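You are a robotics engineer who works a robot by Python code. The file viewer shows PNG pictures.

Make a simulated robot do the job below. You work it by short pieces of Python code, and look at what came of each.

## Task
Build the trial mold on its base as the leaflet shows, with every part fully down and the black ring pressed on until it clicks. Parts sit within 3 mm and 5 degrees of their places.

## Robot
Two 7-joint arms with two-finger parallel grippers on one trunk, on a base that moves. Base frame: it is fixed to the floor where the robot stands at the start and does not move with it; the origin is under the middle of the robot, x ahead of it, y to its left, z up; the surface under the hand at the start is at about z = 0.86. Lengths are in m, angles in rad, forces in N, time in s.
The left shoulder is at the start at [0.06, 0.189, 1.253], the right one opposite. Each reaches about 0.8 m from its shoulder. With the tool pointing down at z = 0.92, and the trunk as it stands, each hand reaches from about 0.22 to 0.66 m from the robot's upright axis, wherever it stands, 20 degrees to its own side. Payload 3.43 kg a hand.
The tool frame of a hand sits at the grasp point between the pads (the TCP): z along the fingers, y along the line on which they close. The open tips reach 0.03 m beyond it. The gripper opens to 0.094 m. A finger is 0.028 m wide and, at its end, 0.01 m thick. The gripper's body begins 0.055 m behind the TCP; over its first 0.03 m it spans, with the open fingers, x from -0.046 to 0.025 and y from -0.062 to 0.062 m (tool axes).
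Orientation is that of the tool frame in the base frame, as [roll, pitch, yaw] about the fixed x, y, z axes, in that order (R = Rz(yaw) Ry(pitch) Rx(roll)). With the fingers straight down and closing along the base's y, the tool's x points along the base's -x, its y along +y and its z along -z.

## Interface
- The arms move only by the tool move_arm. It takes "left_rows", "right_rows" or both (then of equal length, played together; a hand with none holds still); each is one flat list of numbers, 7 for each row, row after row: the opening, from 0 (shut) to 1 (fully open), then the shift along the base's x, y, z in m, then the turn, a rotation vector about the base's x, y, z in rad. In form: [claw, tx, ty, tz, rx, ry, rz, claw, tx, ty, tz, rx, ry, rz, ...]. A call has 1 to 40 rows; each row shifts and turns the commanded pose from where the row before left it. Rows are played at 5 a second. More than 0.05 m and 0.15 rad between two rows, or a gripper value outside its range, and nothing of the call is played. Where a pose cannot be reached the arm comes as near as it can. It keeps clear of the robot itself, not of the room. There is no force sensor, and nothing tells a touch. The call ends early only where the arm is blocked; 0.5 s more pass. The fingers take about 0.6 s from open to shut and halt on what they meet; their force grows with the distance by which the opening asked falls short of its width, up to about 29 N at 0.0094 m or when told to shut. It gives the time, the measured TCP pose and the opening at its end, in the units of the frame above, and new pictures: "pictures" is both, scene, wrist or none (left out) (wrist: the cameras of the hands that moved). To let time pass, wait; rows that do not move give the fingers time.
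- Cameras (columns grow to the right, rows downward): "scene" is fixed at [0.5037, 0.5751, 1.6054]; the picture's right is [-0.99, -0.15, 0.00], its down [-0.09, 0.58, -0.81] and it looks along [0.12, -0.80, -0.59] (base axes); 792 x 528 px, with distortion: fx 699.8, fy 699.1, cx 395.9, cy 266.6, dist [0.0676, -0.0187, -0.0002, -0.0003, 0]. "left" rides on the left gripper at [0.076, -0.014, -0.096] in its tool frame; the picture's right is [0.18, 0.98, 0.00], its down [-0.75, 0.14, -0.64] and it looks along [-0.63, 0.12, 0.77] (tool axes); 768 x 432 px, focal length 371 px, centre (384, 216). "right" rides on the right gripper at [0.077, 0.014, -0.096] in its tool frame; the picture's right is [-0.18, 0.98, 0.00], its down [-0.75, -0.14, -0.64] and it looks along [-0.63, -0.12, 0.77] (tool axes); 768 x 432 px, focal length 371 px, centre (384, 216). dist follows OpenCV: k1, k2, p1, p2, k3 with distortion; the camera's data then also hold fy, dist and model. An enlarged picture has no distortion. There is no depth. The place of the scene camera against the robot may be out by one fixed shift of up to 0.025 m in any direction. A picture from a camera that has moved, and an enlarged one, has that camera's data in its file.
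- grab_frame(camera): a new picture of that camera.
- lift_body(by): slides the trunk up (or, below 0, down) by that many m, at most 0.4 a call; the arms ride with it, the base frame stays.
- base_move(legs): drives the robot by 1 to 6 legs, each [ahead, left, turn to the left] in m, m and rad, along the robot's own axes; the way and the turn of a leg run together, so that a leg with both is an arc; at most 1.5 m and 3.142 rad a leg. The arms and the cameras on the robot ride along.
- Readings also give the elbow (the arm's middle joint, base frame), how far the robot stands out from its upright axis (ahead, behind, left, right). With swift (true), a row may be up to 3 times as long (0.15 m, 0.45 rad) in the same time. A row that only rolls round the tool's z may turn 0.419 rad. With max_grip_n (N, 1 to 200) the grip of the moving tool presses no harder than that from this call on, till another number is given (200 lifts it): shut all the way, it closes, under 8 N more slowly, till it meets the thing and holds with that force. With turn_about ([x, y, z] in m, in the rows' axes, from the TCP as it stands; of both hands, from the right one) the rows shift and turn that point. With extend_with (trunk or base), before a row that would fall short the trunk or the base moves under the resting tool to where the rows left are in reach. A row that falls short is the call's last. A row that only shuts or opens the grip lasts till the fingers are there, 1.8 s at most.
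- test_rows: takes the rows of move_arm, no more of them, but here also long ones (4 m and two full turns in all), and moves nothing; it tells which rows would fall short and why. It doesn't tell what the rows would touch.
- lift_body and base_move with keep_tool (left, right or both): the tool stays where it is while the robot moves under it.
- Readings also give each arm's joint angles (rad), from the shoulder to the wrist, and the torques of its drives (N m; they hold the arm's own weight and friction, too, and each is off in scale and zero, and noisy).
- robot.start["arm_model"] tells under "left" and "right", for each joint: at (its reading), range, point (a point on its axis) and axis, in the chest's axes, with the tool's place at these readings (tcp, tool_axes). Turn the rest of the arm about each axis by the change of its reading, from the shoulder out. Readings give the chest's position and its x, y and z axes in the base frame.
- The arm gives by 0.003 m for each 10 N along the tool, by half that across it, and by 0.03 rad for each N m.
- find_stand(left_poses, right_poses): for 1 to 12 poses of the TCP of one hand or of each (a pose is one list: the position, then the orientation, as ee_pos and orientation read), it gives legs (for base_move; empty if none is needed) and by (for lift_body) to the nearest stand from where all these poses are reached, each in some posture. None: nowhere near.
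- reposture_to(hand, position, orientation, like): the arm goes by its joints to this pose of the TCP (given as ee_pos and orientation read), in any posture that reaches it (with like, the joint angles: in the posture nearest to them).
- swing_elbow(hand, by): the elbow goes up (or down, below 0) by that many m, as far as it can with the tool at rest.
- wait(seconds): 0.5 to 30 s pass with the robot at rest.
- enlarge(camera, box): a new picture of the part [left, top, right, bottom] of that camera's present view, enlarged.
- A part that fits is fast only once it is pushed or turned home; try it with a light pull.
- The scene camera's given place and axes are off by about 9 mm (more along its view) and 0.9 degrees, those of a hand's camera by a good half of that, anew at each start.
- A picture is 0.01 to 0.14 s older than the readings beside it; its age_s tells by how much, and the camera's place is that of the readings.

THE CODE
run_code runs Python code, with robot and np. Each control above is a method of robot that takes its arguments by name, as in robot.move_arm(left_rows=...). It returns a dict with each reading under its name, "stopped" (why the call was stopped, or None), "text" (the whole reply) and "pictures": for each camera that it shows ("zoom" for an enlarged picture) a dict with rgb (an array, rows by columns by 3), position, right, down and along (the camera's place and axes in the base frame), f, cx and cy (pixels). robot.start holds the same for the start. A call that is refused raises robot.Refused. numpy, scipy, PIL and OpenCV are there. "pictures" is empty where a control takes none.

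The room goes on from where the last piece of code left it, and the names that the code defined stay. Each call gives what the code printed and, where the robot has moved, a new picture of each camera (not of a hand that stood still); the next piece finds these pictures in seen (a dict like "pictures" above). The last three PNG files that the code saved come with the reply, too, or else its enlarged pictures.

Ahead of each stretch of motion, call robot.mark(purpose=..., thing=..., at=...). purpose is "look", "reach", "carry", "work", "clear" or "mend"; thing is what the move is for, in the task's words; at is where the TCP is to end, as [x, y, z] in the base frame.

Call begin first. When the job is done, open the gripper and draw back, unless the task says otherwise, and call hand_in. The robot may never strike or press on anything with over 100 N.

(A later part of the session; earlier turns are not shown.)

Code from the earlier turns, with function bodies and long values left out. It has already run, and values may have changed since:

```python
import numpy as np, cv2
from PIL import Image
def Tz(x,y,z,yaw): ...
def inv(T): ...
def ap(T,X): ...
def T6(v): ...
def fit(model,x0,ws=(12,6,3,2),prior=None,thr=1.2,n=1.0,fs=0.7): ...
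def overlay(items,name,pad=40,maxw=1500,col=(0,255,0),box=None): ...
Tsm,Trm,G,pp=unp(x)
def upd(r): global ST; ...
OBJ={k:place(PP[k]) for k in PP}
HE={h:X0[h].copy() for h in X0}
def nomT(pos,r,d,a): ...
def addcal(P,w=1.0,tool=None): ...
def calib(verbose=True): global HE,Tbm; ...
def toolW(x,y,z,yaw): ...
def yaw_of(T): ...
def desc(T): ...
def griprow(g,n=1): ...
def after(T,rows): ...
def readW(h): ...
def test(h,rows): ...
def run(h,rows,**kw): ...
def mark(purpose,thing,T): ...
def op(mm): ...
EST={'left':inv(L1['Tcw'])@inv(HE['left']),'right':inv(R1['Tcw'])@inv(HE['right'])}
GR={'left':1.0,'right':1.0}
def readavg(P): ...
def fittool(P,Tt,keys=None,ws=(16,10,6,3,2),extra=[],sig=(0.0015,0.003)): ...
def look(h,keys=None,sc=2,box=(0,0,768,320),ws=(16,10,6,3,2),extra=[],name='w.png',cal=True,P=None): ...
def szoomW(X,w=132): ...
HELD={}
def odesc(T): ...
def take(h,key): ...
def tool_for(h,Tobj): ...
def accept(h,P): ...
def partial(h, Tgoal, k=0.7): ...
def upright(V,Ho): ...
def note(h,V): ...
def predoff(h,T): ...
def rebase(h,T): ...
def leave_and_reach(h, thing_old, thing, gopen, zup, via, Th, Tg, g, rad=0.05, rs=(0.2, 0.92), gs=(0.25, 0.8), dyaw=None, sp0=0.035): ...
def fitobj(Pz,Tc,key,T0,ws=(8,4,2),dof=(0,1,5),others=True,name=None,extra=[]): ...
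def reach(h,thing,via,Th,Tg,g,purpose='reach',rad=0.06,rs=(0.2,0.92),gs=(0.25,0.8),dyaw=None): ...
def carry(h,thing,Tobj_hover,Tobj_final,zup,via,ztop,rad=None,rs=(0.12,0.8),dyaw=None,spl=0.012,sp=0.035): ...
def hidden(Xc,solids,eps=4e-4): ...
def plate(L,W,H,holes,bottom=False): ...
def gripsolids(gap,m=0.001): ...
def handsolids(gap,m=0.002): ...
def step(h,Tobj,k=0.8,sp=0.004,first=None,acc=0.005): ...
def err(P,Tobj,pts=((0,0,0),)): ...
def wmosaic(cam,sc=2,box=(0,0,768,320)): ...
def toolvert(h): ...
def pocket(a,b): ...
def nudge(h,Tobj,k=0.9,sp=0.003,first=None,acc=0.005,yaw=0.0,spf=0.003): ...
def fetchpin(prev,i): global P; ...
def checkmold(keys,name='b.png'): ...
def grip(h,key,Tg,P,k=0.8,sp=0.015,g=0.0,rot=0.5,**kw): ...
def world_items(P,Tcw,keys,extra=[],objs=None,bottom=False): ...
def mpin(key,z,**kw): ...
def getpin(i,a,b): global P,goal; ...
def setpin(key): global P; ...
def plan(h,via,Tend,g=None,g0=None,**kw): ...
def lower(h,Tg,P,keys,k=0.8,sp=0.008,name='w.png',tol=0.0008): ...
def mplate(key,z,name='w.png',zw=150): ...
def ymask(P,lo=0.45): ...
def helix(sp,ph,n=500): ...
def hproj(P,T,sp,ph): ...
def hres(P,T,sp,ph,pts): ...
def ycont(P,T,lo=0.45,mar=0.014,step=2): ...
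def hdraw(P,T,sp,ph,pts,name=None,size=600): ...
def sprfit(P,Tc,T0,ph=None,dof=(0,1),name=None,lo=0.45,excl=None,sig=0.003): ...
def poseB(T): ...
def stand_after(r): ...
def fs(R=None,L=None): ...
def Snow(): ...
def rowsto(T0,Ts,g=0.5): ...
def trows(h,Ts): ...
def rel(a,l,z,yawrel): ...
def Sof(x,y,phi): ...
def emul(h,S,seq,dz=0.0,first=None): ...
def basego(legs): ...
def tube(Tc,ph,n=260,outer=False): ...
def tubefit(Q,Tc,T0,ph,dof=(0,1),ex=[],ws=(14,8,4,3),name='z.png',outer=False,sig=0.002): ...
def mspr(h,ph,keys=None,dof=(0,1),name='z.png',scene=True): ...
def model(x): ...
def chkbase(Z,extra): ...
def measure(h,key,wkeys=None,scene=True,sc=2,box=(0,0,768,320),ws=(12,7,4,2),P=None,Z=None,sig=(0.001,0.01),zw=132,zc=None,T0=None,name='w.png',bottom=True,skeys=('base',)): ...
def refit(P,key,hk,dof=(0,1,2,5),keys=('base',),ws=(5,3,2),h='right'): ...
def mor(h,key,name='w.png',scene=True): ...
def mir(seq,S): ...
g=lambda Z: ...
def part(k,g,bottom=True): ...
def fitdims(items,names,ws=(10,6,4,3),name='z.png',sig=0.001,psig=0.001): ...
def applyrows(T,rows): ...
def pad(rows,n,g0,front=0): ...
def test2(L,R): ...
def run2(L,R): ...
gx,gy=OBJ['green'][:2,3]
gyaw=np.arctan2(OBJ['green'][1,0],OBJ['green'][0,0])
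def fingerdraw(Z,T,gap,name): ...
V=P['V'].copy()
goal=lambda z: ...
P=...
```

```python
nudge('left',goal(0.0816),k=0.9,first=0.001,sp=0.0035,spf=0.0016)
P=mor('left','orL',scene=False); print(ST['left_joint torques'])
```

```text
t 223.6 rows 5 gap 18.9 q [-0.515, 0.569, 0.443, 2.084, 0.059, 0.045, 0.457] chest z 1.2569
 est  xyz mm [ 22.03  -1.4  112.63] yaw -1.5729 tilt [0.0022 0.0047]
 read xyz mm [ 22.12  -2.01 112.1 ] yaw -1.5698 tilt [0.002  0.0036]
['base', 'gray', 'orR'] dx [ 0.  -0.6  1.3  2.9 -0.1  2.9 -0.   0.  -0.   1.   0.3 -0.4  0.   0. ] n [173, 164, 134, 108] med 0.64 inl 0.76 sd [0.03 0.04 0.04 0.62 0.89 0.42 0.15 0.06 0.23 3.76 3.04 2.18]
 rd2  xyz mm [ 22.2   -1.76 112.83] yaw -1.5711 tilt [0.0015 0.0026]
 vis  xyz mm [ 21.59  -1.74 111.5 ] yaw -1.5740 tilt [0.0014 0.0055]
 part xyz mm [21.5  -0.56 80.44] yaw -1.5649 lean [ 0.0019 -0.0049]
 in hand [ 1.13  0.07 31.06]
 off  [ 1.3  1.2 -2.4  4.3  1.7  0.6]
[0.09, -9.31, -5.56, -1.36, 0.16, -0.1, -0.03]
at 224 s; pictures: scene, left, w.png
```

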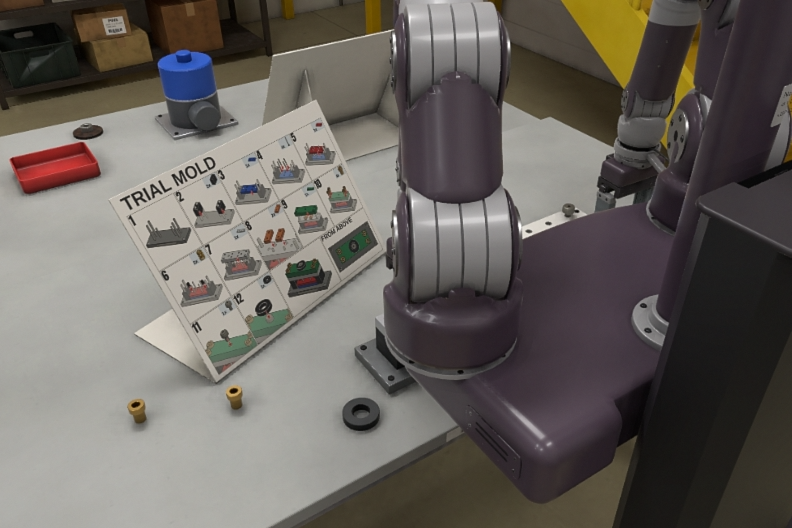

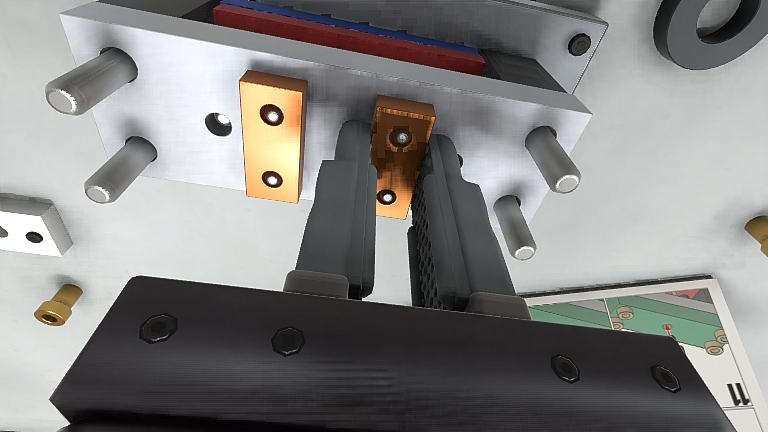

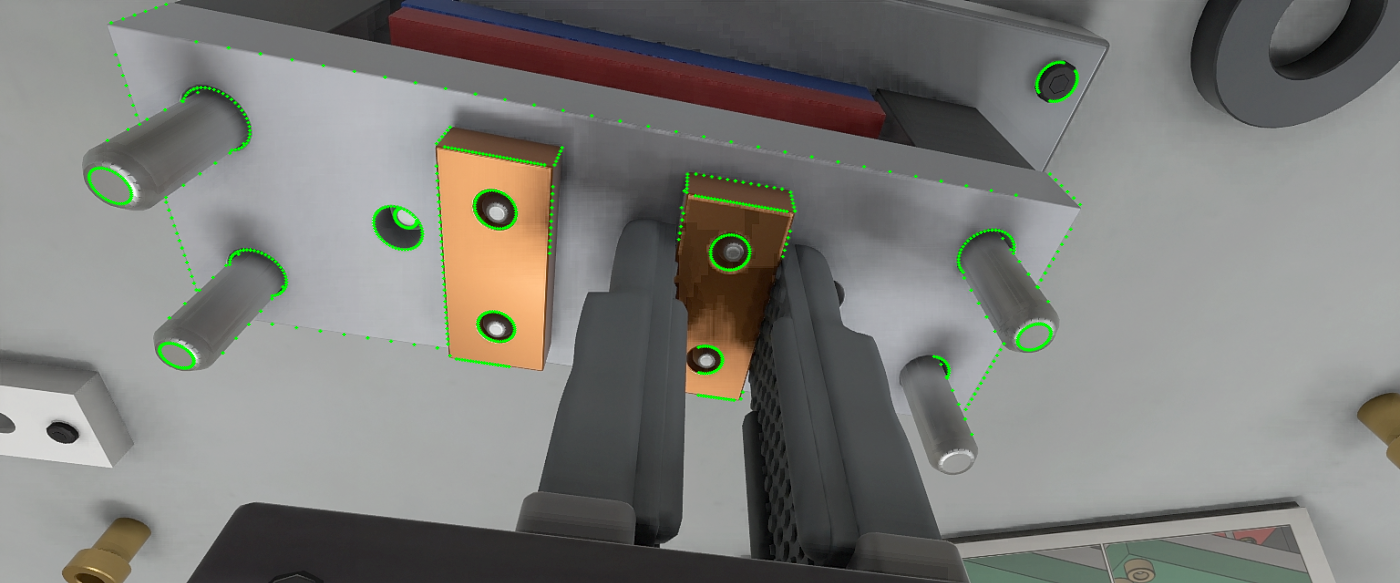

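```python
OBJ['orL']=Tz(0.0216,-0.0004,0.0808,-np.pi/2); HELD.pop('left')
e=EST['left'][:3,3]; TLw=toolW(0.19,-0.015,0.19,-np.pi/2)
L=plan('left',[(e[0],e[1],0.18)],TLw,g=op(38),g0=op(30),rad=0.035,speeds=[0.03,0.045],gs=(0.3,0.9))
Tg=toolW(gx,gy,0.0335,gyaw); Te=partial('right',Tg,1.0); f_=Te[:3,3]
R=plan('right',[(f_[0],f_[1],0.075)],Te,speeds=[0.02,0.012],rad=0.015,rs=(0,0.6),acc=0.008); n=max(len(L),len(R)); print(len(L),len(R))
L=pad(L,n,op(30)); R=pad(R,n,GR['right'],n-len(R)); tx=test2(L,R); print(tx); assert tx.startswith('every row')
mark('clear','orange bar',toolW(e[0],e[1],0.18,0)); run('left',griprow(op(30)))
mark('reach','green plate',Tg); run2(L,R)
PL=look('left',keys=['base','gray','orL','orR','blkL','ring','buL2'],cal=False,name='b.png'); note('left',PL['V']); accept('left',PL)
P=look('right',keys=['green','rack'],cal=False); note('right',P['V']); accept('right',P)
```

```text
8 7
every row is in reach
t 224.1 rows 1 gap 30.0 q [-0.517, 0.571, 0.442, 2.084, 0.056, 0.044, 0.463] chest z 1.2569
 est  xyz mm [ 21.59  -1.74 111.5 ] yaw -1.5740 tilt [0.0014 0.0055]
 read xyz mm [ 20.39  -1.4  111.2 ] yaw -1.5698 tilt [0.002  0.0036]
left gap 38.2 [0.108, 0.29, 0.38, 2.265, -0.017, 0.201, -0.091]
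 est  xyz mm [190. -15. 190.] yaw -1.5708 tilt [-0. -0.]
 read xyz mm [192.46 -14.41 189.5 ] yaw -1.5728 tilt [-0.004  -0.0026]
right gap 75.7 [0.62, 0.485, 1.079, 1.457, 0.044, 0.119, -0.614]
 est  xyz mm [-387.9     2.39   33.5 ] yaw -1.6214 tilt [0. 0.]
 read xyz mm [-388.56    2.01   33.8 ] yaw -1.6198 tilt [-0.0031 -0.0024]
t 226.7 stopped None
['base', 'gray', 'orL', 'blkL', 'buL2'] dx [ 0.4 -1.2  1.  -1.3 -1.9 -2. ] n 341 med 0.44 inl 0.92 sd [0.16 0.15 0.07 0.7  1.12 0.46]
 rd2  xyz mm [193.04 -13.61 189.51] yaw -1.5721 tilt [-0.0033 -0.0036]
 vis  xyz mm [191.87 -13.23 188.48] yaw -1.5701 tilt [-0.0053 -0.0048]
 off  [ 3.2  2.9 -3.9 -1.  -3.1  1.3]
['green'] dx [ 1.2 -0.3 -0.4 -0.1  0.5  0.7] n 60 med 0.10 inl 1.00 sd [0.11 0.05 0.13 1.94 1.78 1.03]
 rd2  xyz mm [-387.18    1.4    33.81] yaw -1.6204 tilt [-0.0032 -0.0027]
 vis  xyz mm [-387.43    2.56   34.2 ] yaw -1.6211 tilt [-0.0027 -0.0028]
 off  [ 3.2  3.3  3.3 -0.3 -8.4  3.7]
at 227 s; pictures: scene, right, left, b.png, w.png
```

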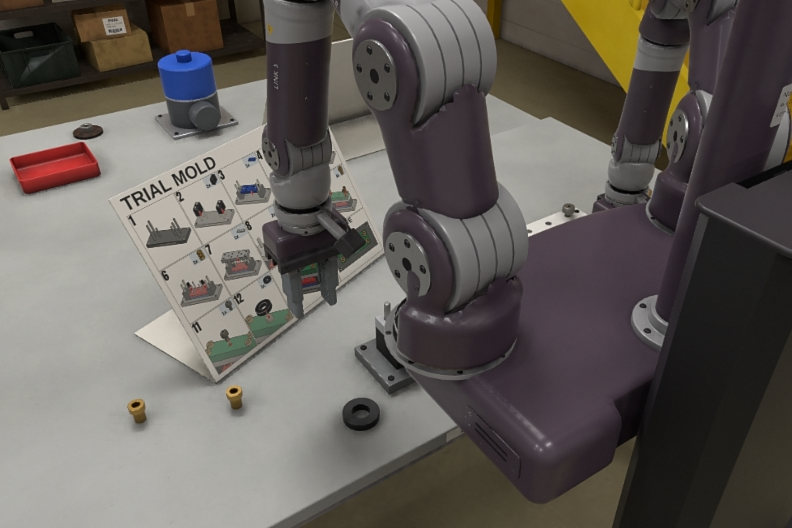

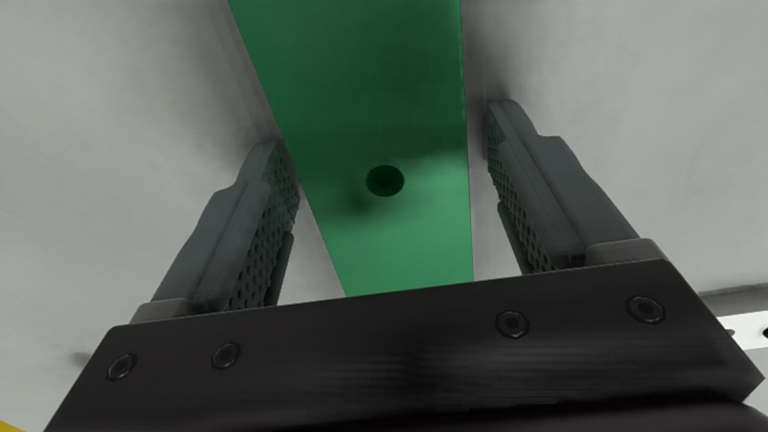

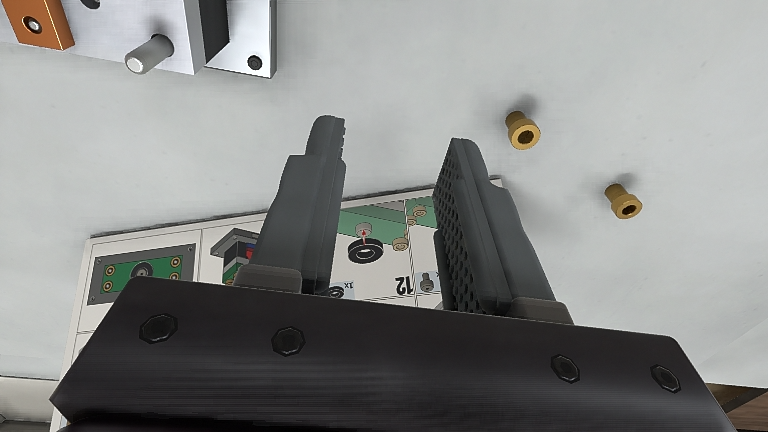

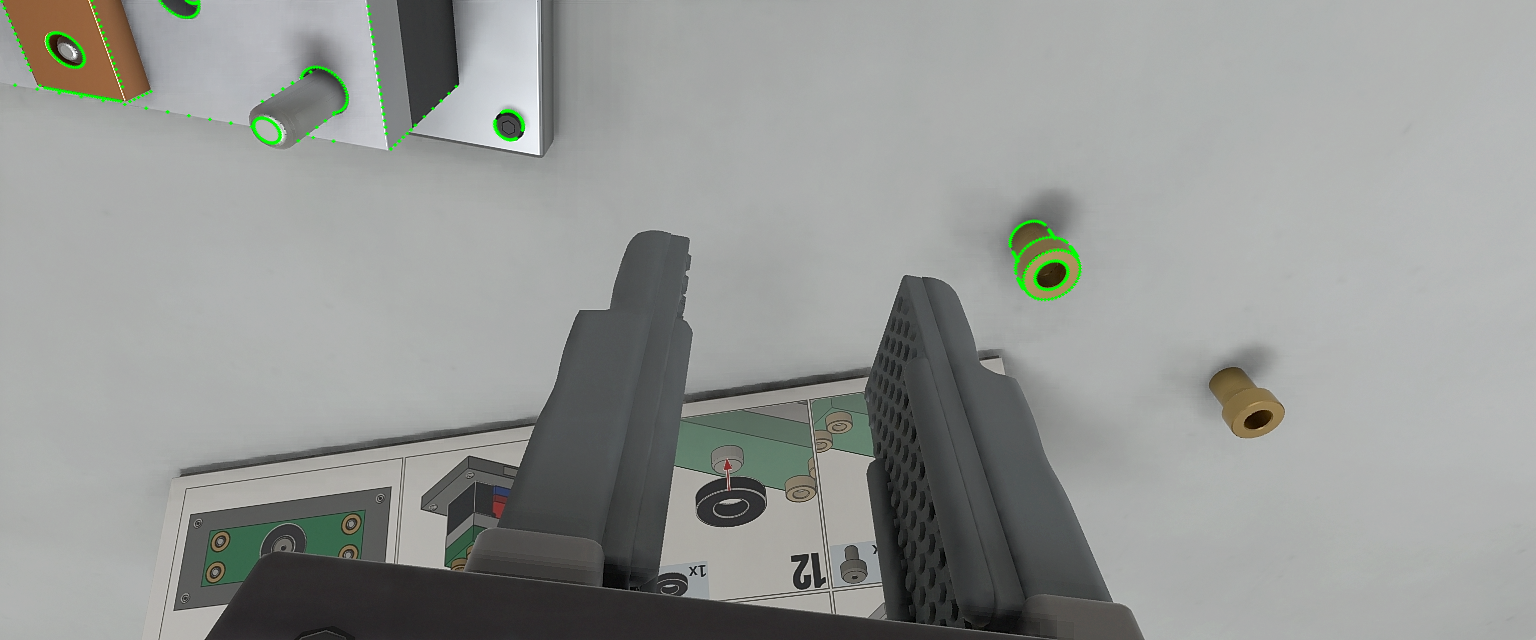

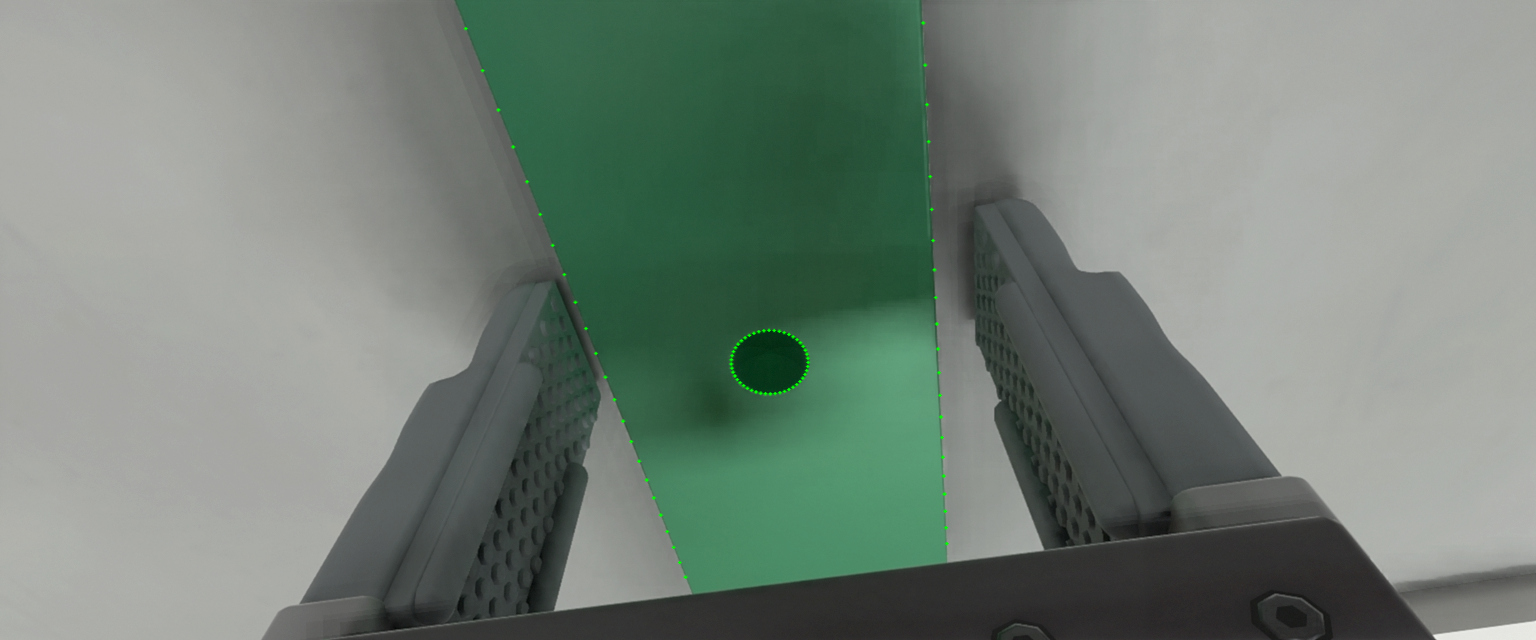

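```python
run('right',griprow(0)); take('right','green')
P=measure('right','green',wkeys=[],scene=False,sig=(0.0007,0.002)); HELD['right']=('green',P['Ho'])
goal=lambda z:Tz(0,0,z,0)
# dry run of the carry
Th=tool_for('right',goal(0.12)); e=EST['right'][:3,3]
rows=plan('right',[(e[0],e[1],0.10),(-0.25,-0.05,0.168),(0,0,0.168)],Th,rad=[0.05,0.08,0.012],rs=(0.12,0.8),speeds=[0.021,0.03,0.03,0.008],acc=0.009)
print(len(rows),test('right',rows))
T=EST['right'].copy()
for r in rows:
    T=applyrows(T,[r]); O=T@HELD['right'][1]; c=ap(O,[(0.088,0.029,0),(0.088,-0.029,0),(-0.088,0.029,0),(-0.088,-0.029,0)])
    print((O[:3,3]*1000).round(0),'yaw %.2f'%yaw_of(T),'xmax %.0f ymin %.0f ymax %.0f'%(c[:,0].max()*1000,c[:,1].min()*1000,c[:,1].max()*1000))
```

```text
t 227.7 rows 1 gap 58.0 q [0.616, 0.497, 1.056, 1.473, 0.023, 0.115, -0.59] chest z 1.2578
 est  xyz mm [-387.43    2.56   34.2 ] yaw -1.6211 tilt [-0.0027 -0.0028]
 read xyz mm [-388.07    2.11   33.9 ] yaw -1.6198 tilt [ 0.0008 -0.0046]
[] dx [ 0.   0.   0.   0.   0.   0.  -0.2  0.5 -0.2 -0.3 -1.3 -0.6  0.   0. ] n [49] med 0.31 inl 1.00 sd [1.5  1.5  1.5  3.   3.   3.   0.14 0.06 0.18 1.95 1.83 1.15]
 rd2  xyz mm [-386.09    2.16   33.94] yaw -1.6200 tilt [ 0.0009 -0.0041]
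 vis  xyz mm [-386.09    2.16   33.94] yaw -1.6200 tilt [ 0.0009 -0.0041]
 part xyz mm [-385.98    2.28   -0.51] yaw -1.6210 lean [-0.0009 -0.0023]
 in hand [ 0.09 -0.03 34.45]
21 every row is in reach
[-387.    3.    6.] yaw -1.62 xmax -354 ymin -87 ymax 92
[-387.    3.   21.] yaw -1.62 xmax -354 ymin -87 ymax 92
[-384.    1.   42.] yaw -1.62 xmax -350 ymin -88 ymax 91
[-373.   -3.   63.] yaw -1.59 xmax -343 ymin -91 ymax 86
[-355.  -10.   81.] yaw -1.49 xmax -319 ymin -100 ymax 80
[-331.  -19.   94.] yaw -1.36 xmax -284 ymin -111 ymax 73
[-308.  -27.  104.] yaw -1.22 xmax -251 ymin -120 ymax 65
[-287.  -34.  113.] yaw -1.08 xmax -220 ymin -125 ymax 58
[-265.  -38.  121.] yaw -0.95 xmax -190 ymin -126 ymax 51
[-243.  -40.  126.] yaw -0.81 xmax -161 ymin -124 ymax 44
[-221.  -40.  130.] yaw -0.67 xmax -134 ymin -118 ymax 38
[-198.  -38.  133.] yaw -0.54 xmax -107 ymin -108 ymax 32
[-174.  -35.  134.] yaw -0.40 xmax -82 ymin -96 ymax 26
[-148.  -30.  134.] yaw -0.27 xmax -56 ymin -81 ymax 22
[-120.  -24.  134.] yaw -0.13 xmax -29 ymin -64 ymax 17
[-92. -18. 134.] yaw -0.02 xmax -3 ymin -49 ymax 13
[-63. -12. 134.] yaw 0.00 xmax 25 ymin -41 ymax 17
[-34.  -7. 134.] yaw 0.00 xmax 54 ymin -36 ymax 22
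[-12.  -2. 134.] yaw 0.00 xmax 76 ymin -31 ymax 27
[ -0.  -0. 126.] yaw 0.00 xmax 88 ymin -29 ymax 29
[ -0.  -0. 120.] yaw 0.00 xmax 88 ymin -29 ymax 29
at 228 s; pictures: scene, right, w.png
```

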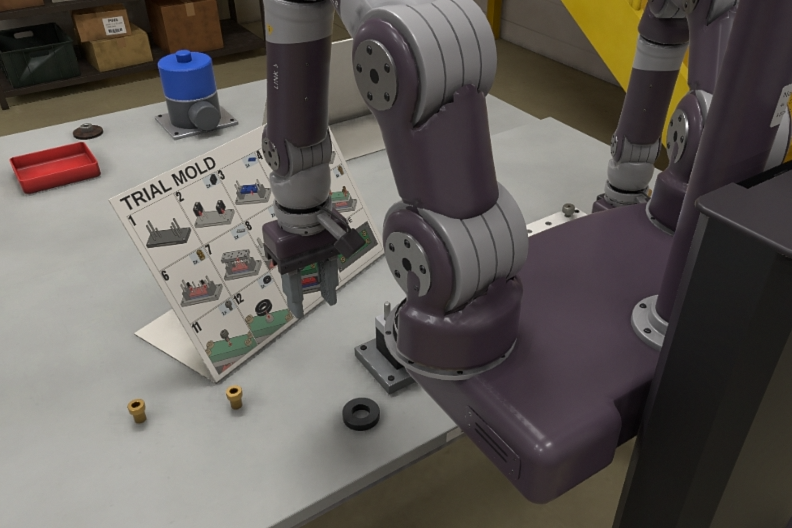

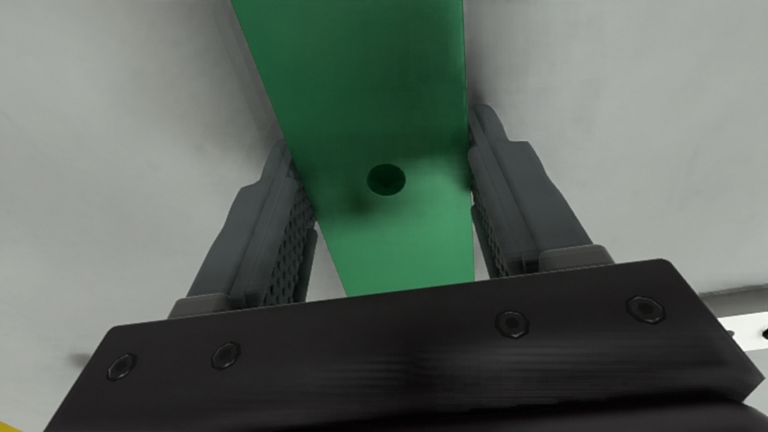

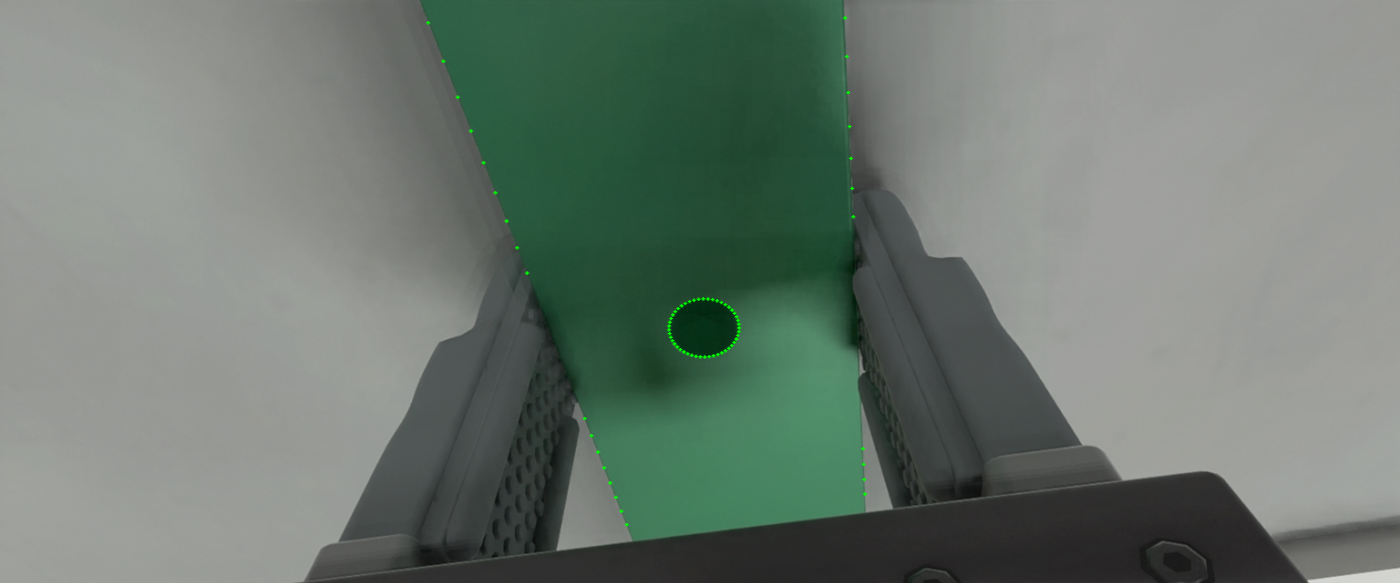

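```python
def measure2(h,key,o,wkeys=(),okeys=('base','gray','blkL'),obox=(0,0,384,216),osc=2,ws=(12,7,4,2),sig=(0.0005,0.003),name='w.png',P=None,Q=None):
    P=P or wmosaic(h,2,(0,0,768,320)); Q=Q or wmosaic(o,osc,obox); Tt=readavg(P); H0=HELD[h][1]; To=EST[o].copy()
    pr,so=part(key,G); gs=gripsolids(P['gap']); go=gripsolids(Q['gap']); near=[k for k in OBJ if np.hypot(*OBJ[k][:2,3])<0.2]
    def model(x):
        T=Tt@T6(x[:6]); Ho=H0@T6(x[6:12]); U=To@T6(x[12:18]); sol=[(T,s) for s in gs]+[(U,s) for s in go]+[(T@Ho,s) for s in so]+[(OBJ[k],s) for k in near for s in part(k,G)[1]]; it=[]
        for I,C,ks in ((P,inv(T@HE[h]),wkeys),(Q,inv(U@HE[o]),okeys)):
            ex=[(C@a,s) for a,s in sol]; it+=[(I,C@OBJ[k],part(k,G)[0],ex) for k in ks]+[(I,C@T@Ho,pr,ex)]
        return it
    sg=np.r_[[.0015]*3,[.003]*3,[sig[0]]*3,[sig[1]]*3,[.0005]*3,[.0015]*3]
    x,info=fit(model,np.zeros(18),ws=ws[:-2],prior=lambda x:x/sg*3)
    x,info=fit(model,x,ws=ws[-2:],prior=lambda x:x/sg*1.0)
    it=model(x); print('dx',(x*1000).round(1),'n',[int(o_[2].sum()) for o_ in info['obs']],'med %.2f inl %.2f'%(info['med'],info['inl']),'sd',(info['sd']*1000).round(2)[:12])
    a=overlay([i for i in it if i[0] is P],None,box=(0,0,P['rgb'].shape[1],P['rgb'].shape[0]),maxw=1200)
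    b=overlay([i for i in it if i[0] is Q],None,box=(0,0,Q['rgb'].shape[1],Q['rgb'].shape[0]),maxw=1200)
    w=max(a.shape[1],b.shape[1]); Image.fromarray(np.vstack([np.pad(i,((0,0),(0,w-i.shape[1]),(0,0))) for i in (a,b)])).save(name)
    V=Tt@T6(x[:6]); Ho=H0@T6(x[6:12]); P['V']=V; P['Tcw']=inv(V@HE[h]); P['Ho']=Ho; P['Q']=Q; P['U']=To@T6(x[12:18])
    print(' rd2 ',desc(readavg(P))); print(' vis ',desc(V)); print(' part',odesc(V@Ho)); print(' in hand',(Ho[:3,3]*1000).round(2))
    return P
carry('right','green plate',goal(0.121),goal(0.0808),0.10,[(-0.25,-0.05,0.168)],0.168,rad=[0.05,0.08,0.012],sp=0.03,spl=0.008)
print(ST['right_joint torques'])
P=measure2('right','green','left',obox=(0,0,320,144),osc=3)
```

```text
every row is in reach
t 233.0 rows 21 gap 58.0 q [-0.71, 0.188, 0.873, 1.672, 0.024, 0.394, -0.887] chest z 1.2565
 est  xyz mm [  1.06   1.21 156.34] yaw 0.0042 tilt [-0.0016 -0.011 ]
 read xyz mm [  1.58   0.3  159.  ] yaw 0.0024 tilt [-0.0026 -0.016 ]
[-0.15, -15.91, -8.69, -2.65, -0.12, -0.01, -0.05]
dx [-1.5 -2.2  1.8 -0.9  3.2 -1.  -0.2 -0.4 -0.4  1.1  3.2  0.8 -0.4  1.   0.5 -1.  -0.9  0.8] n [13, 36, 42, 7, 36] med 0.53 inl 0.81 sd [0.42 0.38 0.71 2.75 2.6  2.41 0.23 0.1  0.36 2.73 2.58 1.86]
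 rd2  xyz mm [  1.57   0.66 158.96] yaw 0.0025 tilt [-0.0015 -0.0152]
 vis  xyz mm [  3.06  -1.49 157.19] yaw 0.0035 tilt [-0.0005 -0.012 ]
 part xyz mm [  3.16  -1.98 122.38] yaw 0.0034 lean [-0.0076  0.0027]
 in hand [ 0.32 -0.48 34.8 ]
at 233 s; pictures: scene, right, w.png
```

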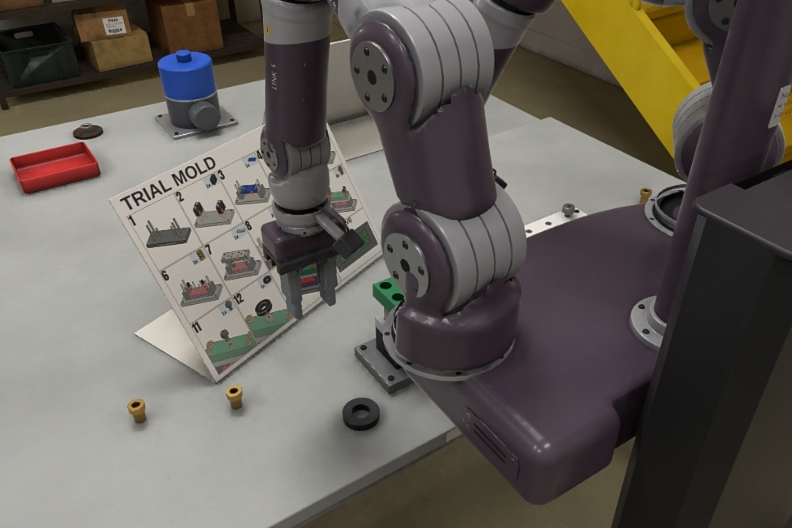

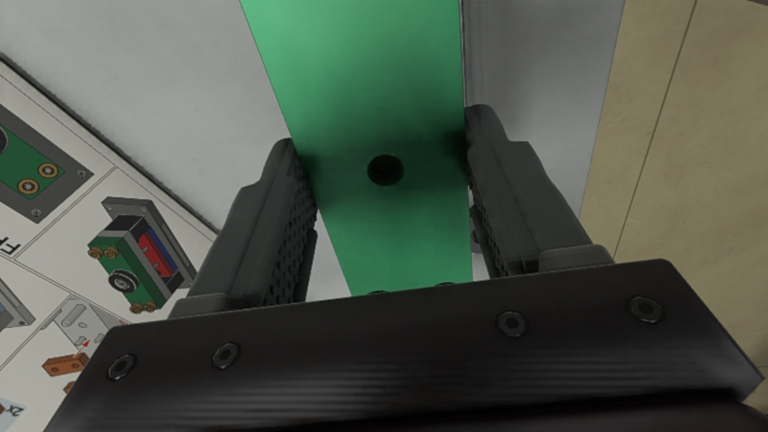

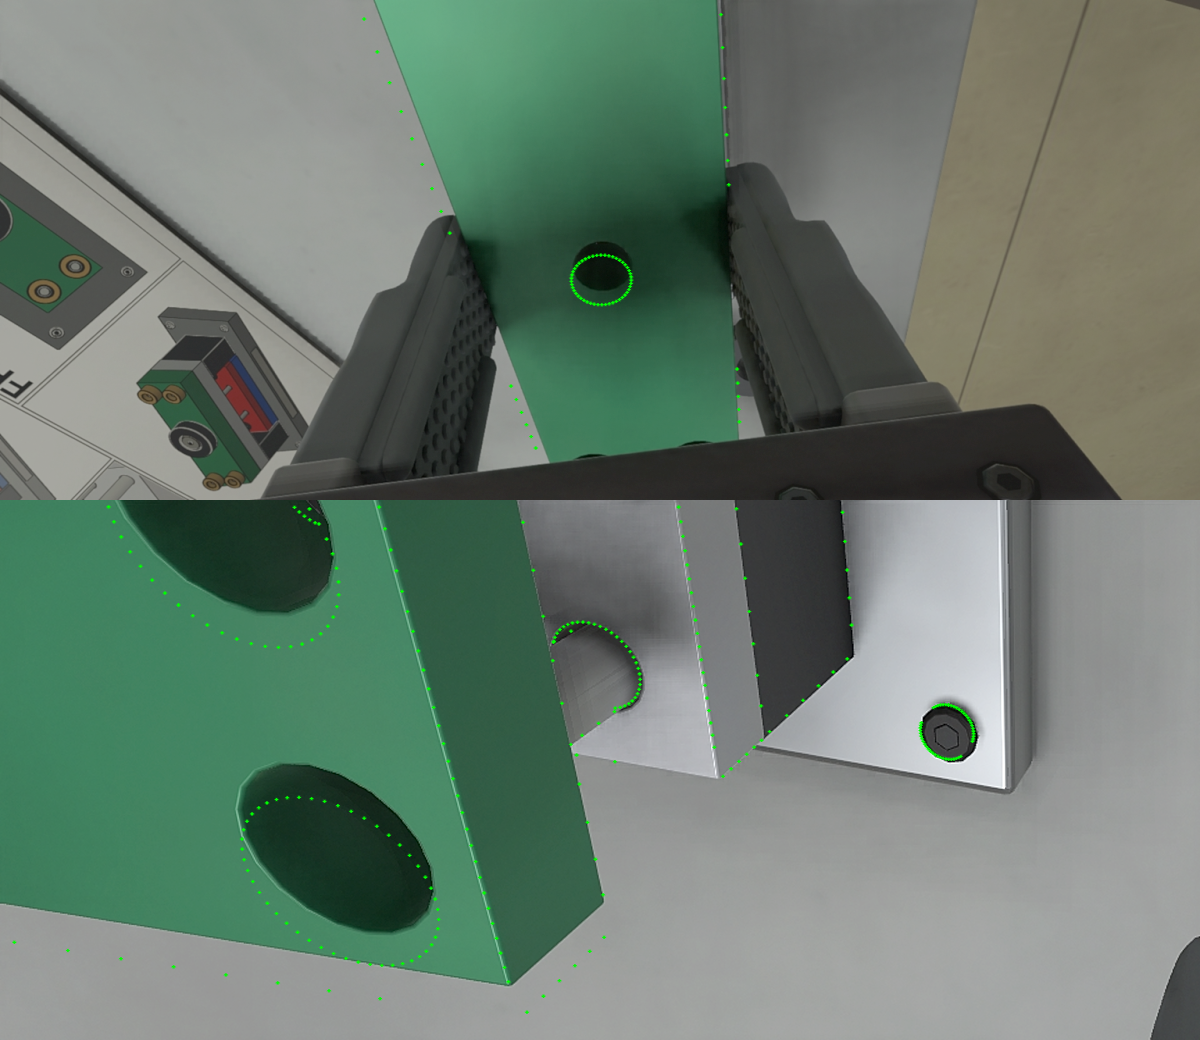

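```python
H=HELD['right'][1].copy(); H[2,3]=0.039; HELD['right']=('green',H)
P=measure2('right','green','left',P=P,Q=P['Q'],ws=(30,16,8,4,2),sig=(0.003,0.01))
HELD['right']=('green',P['Ho'])
P=measure2('right','green','left',P=P,Q=P['Q'],ws=(8,6,4,2),sig=(0.003,0.01))
```

```text
dx [ 1.3 -1.3  1.6  0.7 -0.8 -1.1  0.  -0.  -1.4  2.8 -5.7  1.1 -0.4  1.2  0.4 -0.2 -0.6  0.8] n [52, 36, 42, 7, 80] med 0.40 inl 0.90 sd [0.3  0.27 0.5  2.8  2.53 2.05 0.13 0.08 0.18 3.89 2.81 1.16]
 rd2  xyz mm [  1.57   0.66 158.96] yaw 0.0025 tilt [-0.0015 -0.0152]
 vis  xyz mm [  0.3   -0.64 157.37] yaw 0.0036 tilt [-0.0021 -0.0161]
 part xyz mm [  0.89  -0.78 116.95] yaw 0.0038 lean [-0.0206  0.0025]
 in hand [ 0.05 -0.05 40.42]
dx [ 1.3 -1.3  1.6  0.8 -0.6 -0.9  0.   0.   0.   0.4 -0.5  0.1 -0.4  1.2  0.4 -0.3 -0.6  0.8] n [52, 36, 42, 7, 80] med 0.40 inl 0.90 sd [0.3  0.27 0.5  2.8  2.53 2.05 0.14 0.08 0.18 3.9  2.81 1.17]
 rd2  xyz mm [  1.57   0.66 158.96] yaw 0.0025 tilt [-0.0015 -0.0152]
 vis  xyz mm [  0.31  -0.64 157.36] yaw 0.0035 tilt [-0.0023 -0.0158]
 part xyz mm [  0.9   -0.78 116.94] yaw 0.0038 lean [-0.0208  0.0023]
 in hand [ 0.04 -0.05 40.42]
at 233 s; pictures: w.png
```

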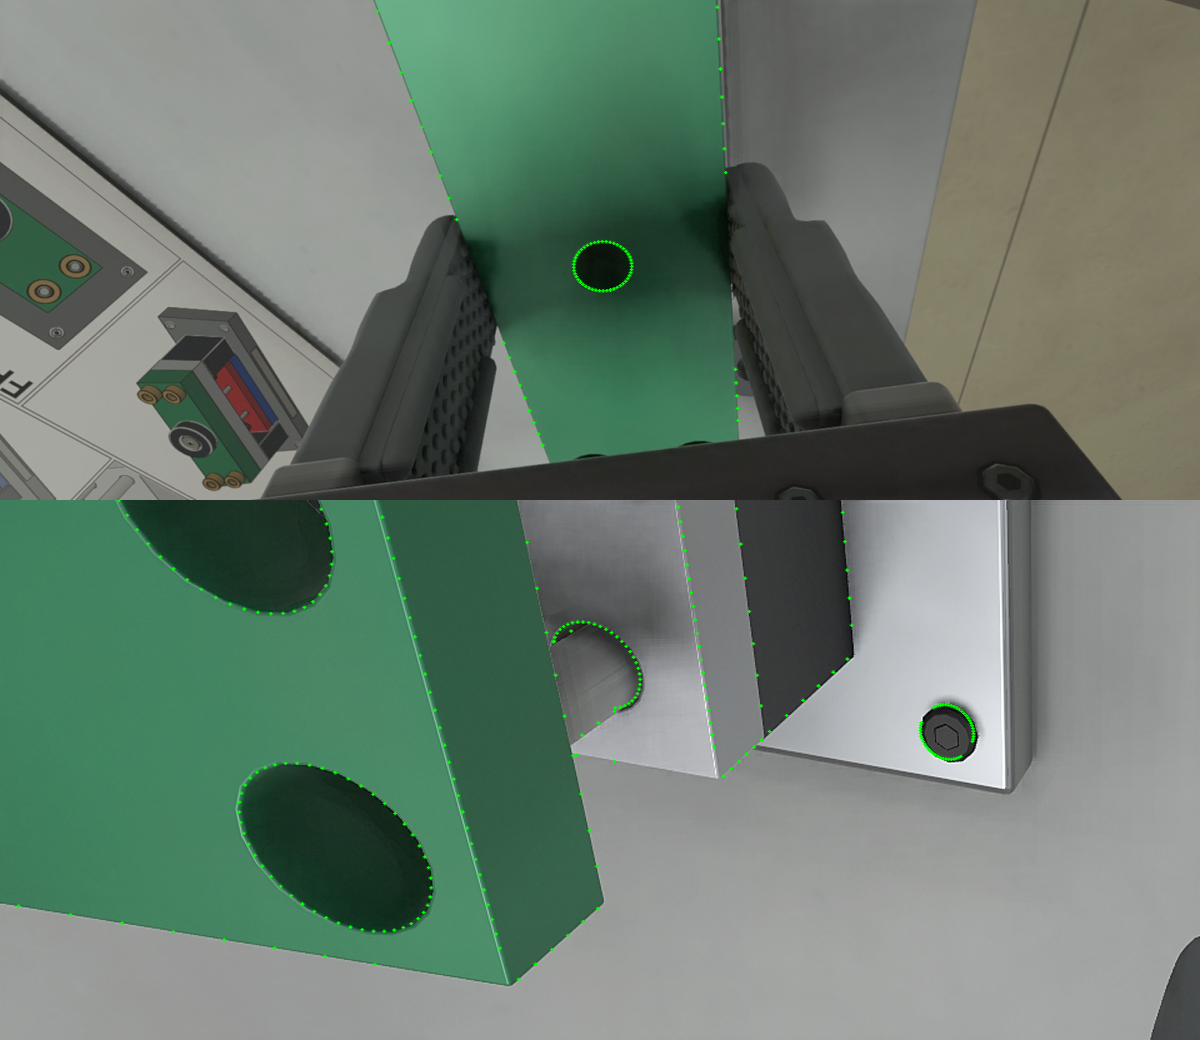

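```python
note('right',P['V']); accept('right',P)
step('right',goal(0.0945),k=0.9,sp=0.006,first=0.005)
P=measure2('right','green','left',obox=(0,0,320,144),osc=3,ws=(24,12,6,4,2),sig=(0.002,0.006)); note('right',P['V']); accept('right',P)
```

```text
off  [ 2.5  1.4  4.3  7.7 -4.7  3.1]
t 234.3 rows 5 gap 58.0 q [-0.724, 0.271, 0.894, 1.623, -0.031, 0.356, -0.82] chest z 1.2565
 est  xyz mm [  0.25  -0.02 134.92] yaw 0.0001 tilt [-0.0002  0.0029]
 read xyz mm [  0.79  -0.6  133.6 ] yaw 0.0014 tilt [-0.0036  0.011 ]
dx [-0.2 -1.   1.9 -0.  -1.4 -0.4  0.   0.  -0.   1.6  0.5 -0.5 -0.   1.2 -0.  -1.  -1.1  1.2] n [52, 65, 19, 7, 74] med 0.34 inl 0.88 sd [0.29 0.27 0.53 2.78 2.5  1.94 0.13 0.08 0.18 3.88 2.75 1.19]
 rd2  xyz mm [  1.15   0.37 133.43] yaw 0.0015 tilt [-0.0036  0.0115]
 vis  xyz mm [  1.3   -0.68 131.57] yaw 0.0019 tilt [-0.0036  0.0101]
 part xyz mm [ 0.85 -0.85 91.15] yaw 0.0017 lean [0.0056 0.002 ]
 in hand [ 0.04 -0.02 40.42]
 off  [3.5 0.8 0.9 4.4 2.5 4.7]
at 234 s; pictures: scene, right, w.png
```

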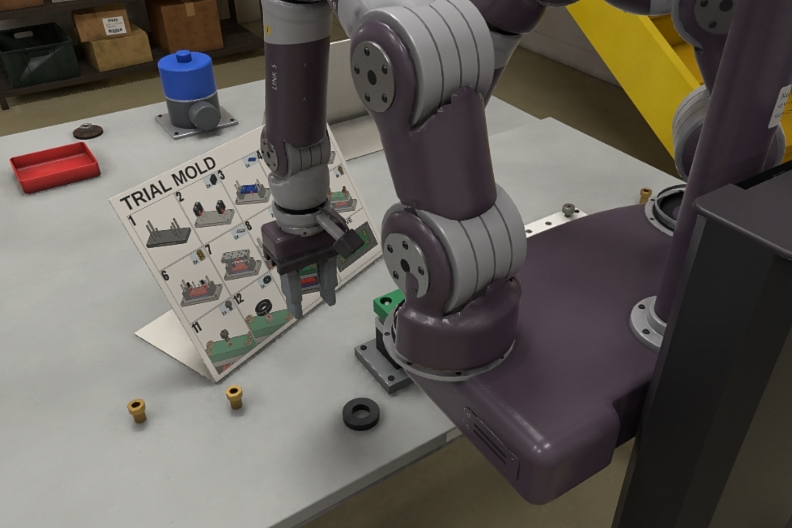

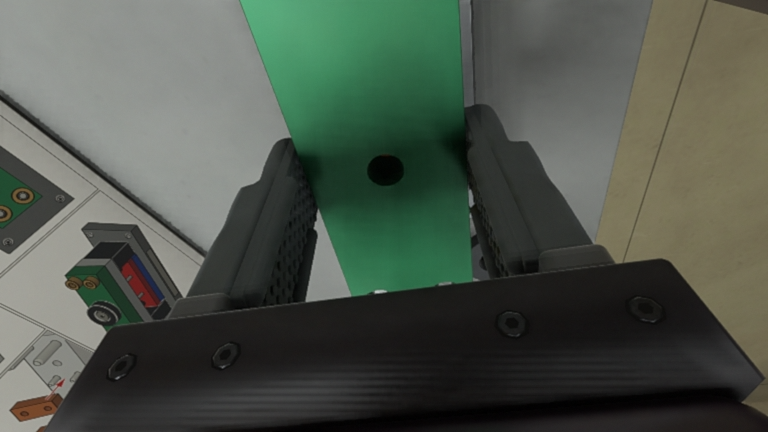

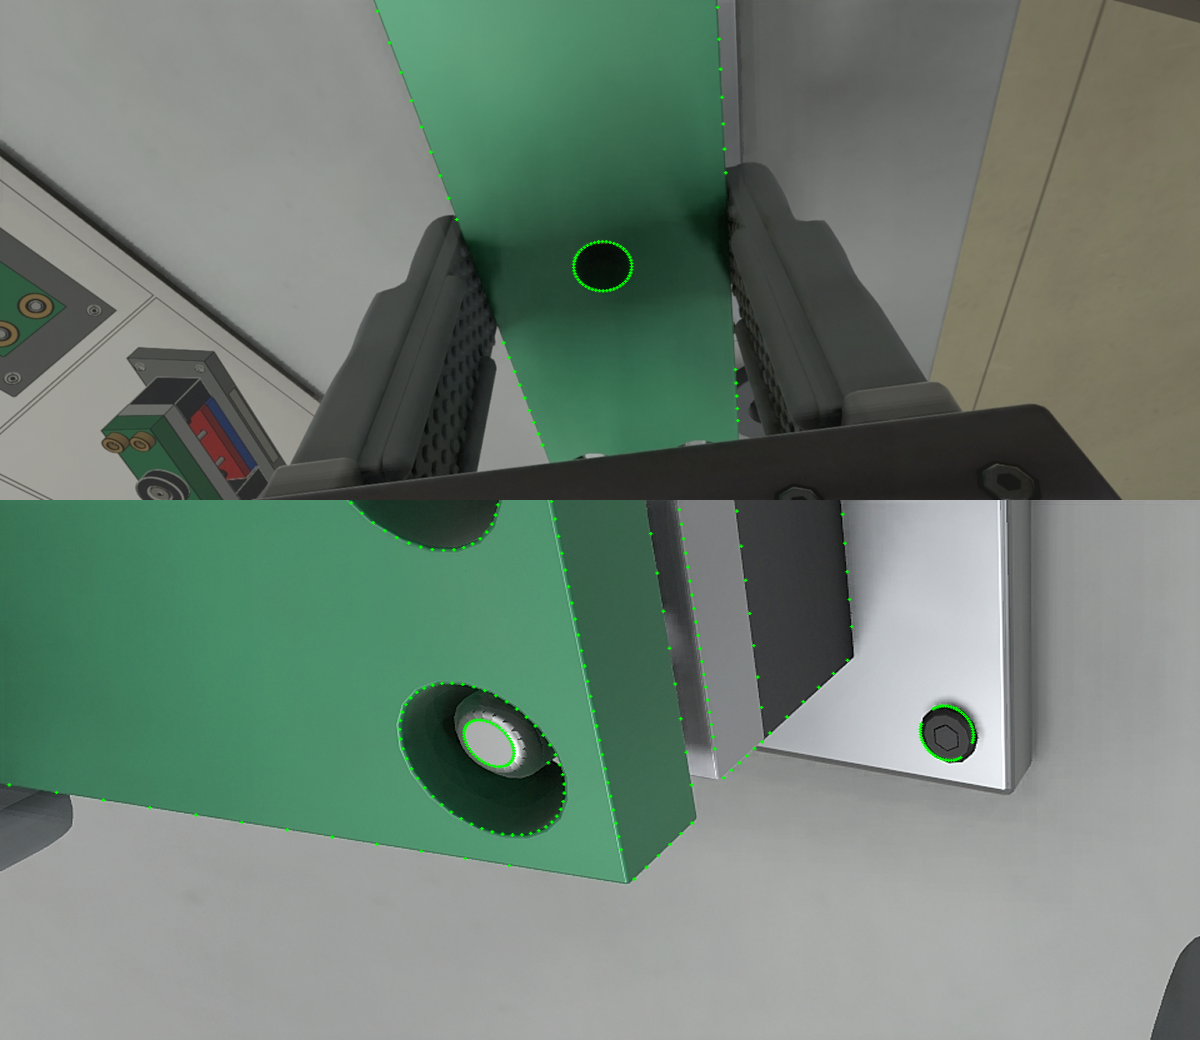

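```python
EST['right'][:3,3]+=[0.0002,0.00015,0.0004]
nudge('right',goal(0.0865),k=0.9,first=0.0001,sp=0.003,spf=0.0015)
def mgr(name='w.png'):
    P=measure2('right','green','left',obox=(0,0,320,144),osc=3,ws=(20,10,6,4,2),sig=(0.002,0.006),name=name); note('right',P['V']); accept('right',P); print(ST['right_joint torques']); return P
P=mgr()
```

```text
t 235.1 rows 3 gap 58.0 q [-0.726, 0.271, 0.901, 1.627, -0.031, 0.346, -0.819] chest z 1.2565
 est  xyz mm [  0.55   0.1  126.92] yaw 0.0019 tilt [-0.0036  0.0101]
 read xyz mm [  0.71   1.87 131.5 ] yaw 0.0014 tilt [-0.0056  0.011 ]
dx [ 0.3 -1.6  1.8 -0.5 -1.6 -0.8 -0.   0.   0.1  2.1 -0.3  0.3 -0.   1.   0.  -1.  -0.8  0.7] n [52, 66, 15, 7, 71] med 0.29 inl 0.91 sd [0.29 0.26 0.54 2.79 2.51 1.96 0.13 0.09 0.17 3.96 2.77 1.21]
 rd2  xyz mm [  0.65   2.69 131.47] yaw 0.0008 tilt [-0.0051  0.011 ]
 vis  xyz mm [  0.33   1.05 129.68] yaw 0.0017 tilt [-0.0046  0.0094]
 part xyz mm [-0.13  0.89 89.32] yaw 0.0018 lean [0.0046 0.0008]
 in hand [ 0.07  0.03 40.37]
 off  [3.5 1.9 4.1 3.4 1.8 4.5]
[-0.57, -15.01, -7.91, -2.0, 0.04, -0.1, -0.13]
at 235 s; pictures: scene, w.png
```

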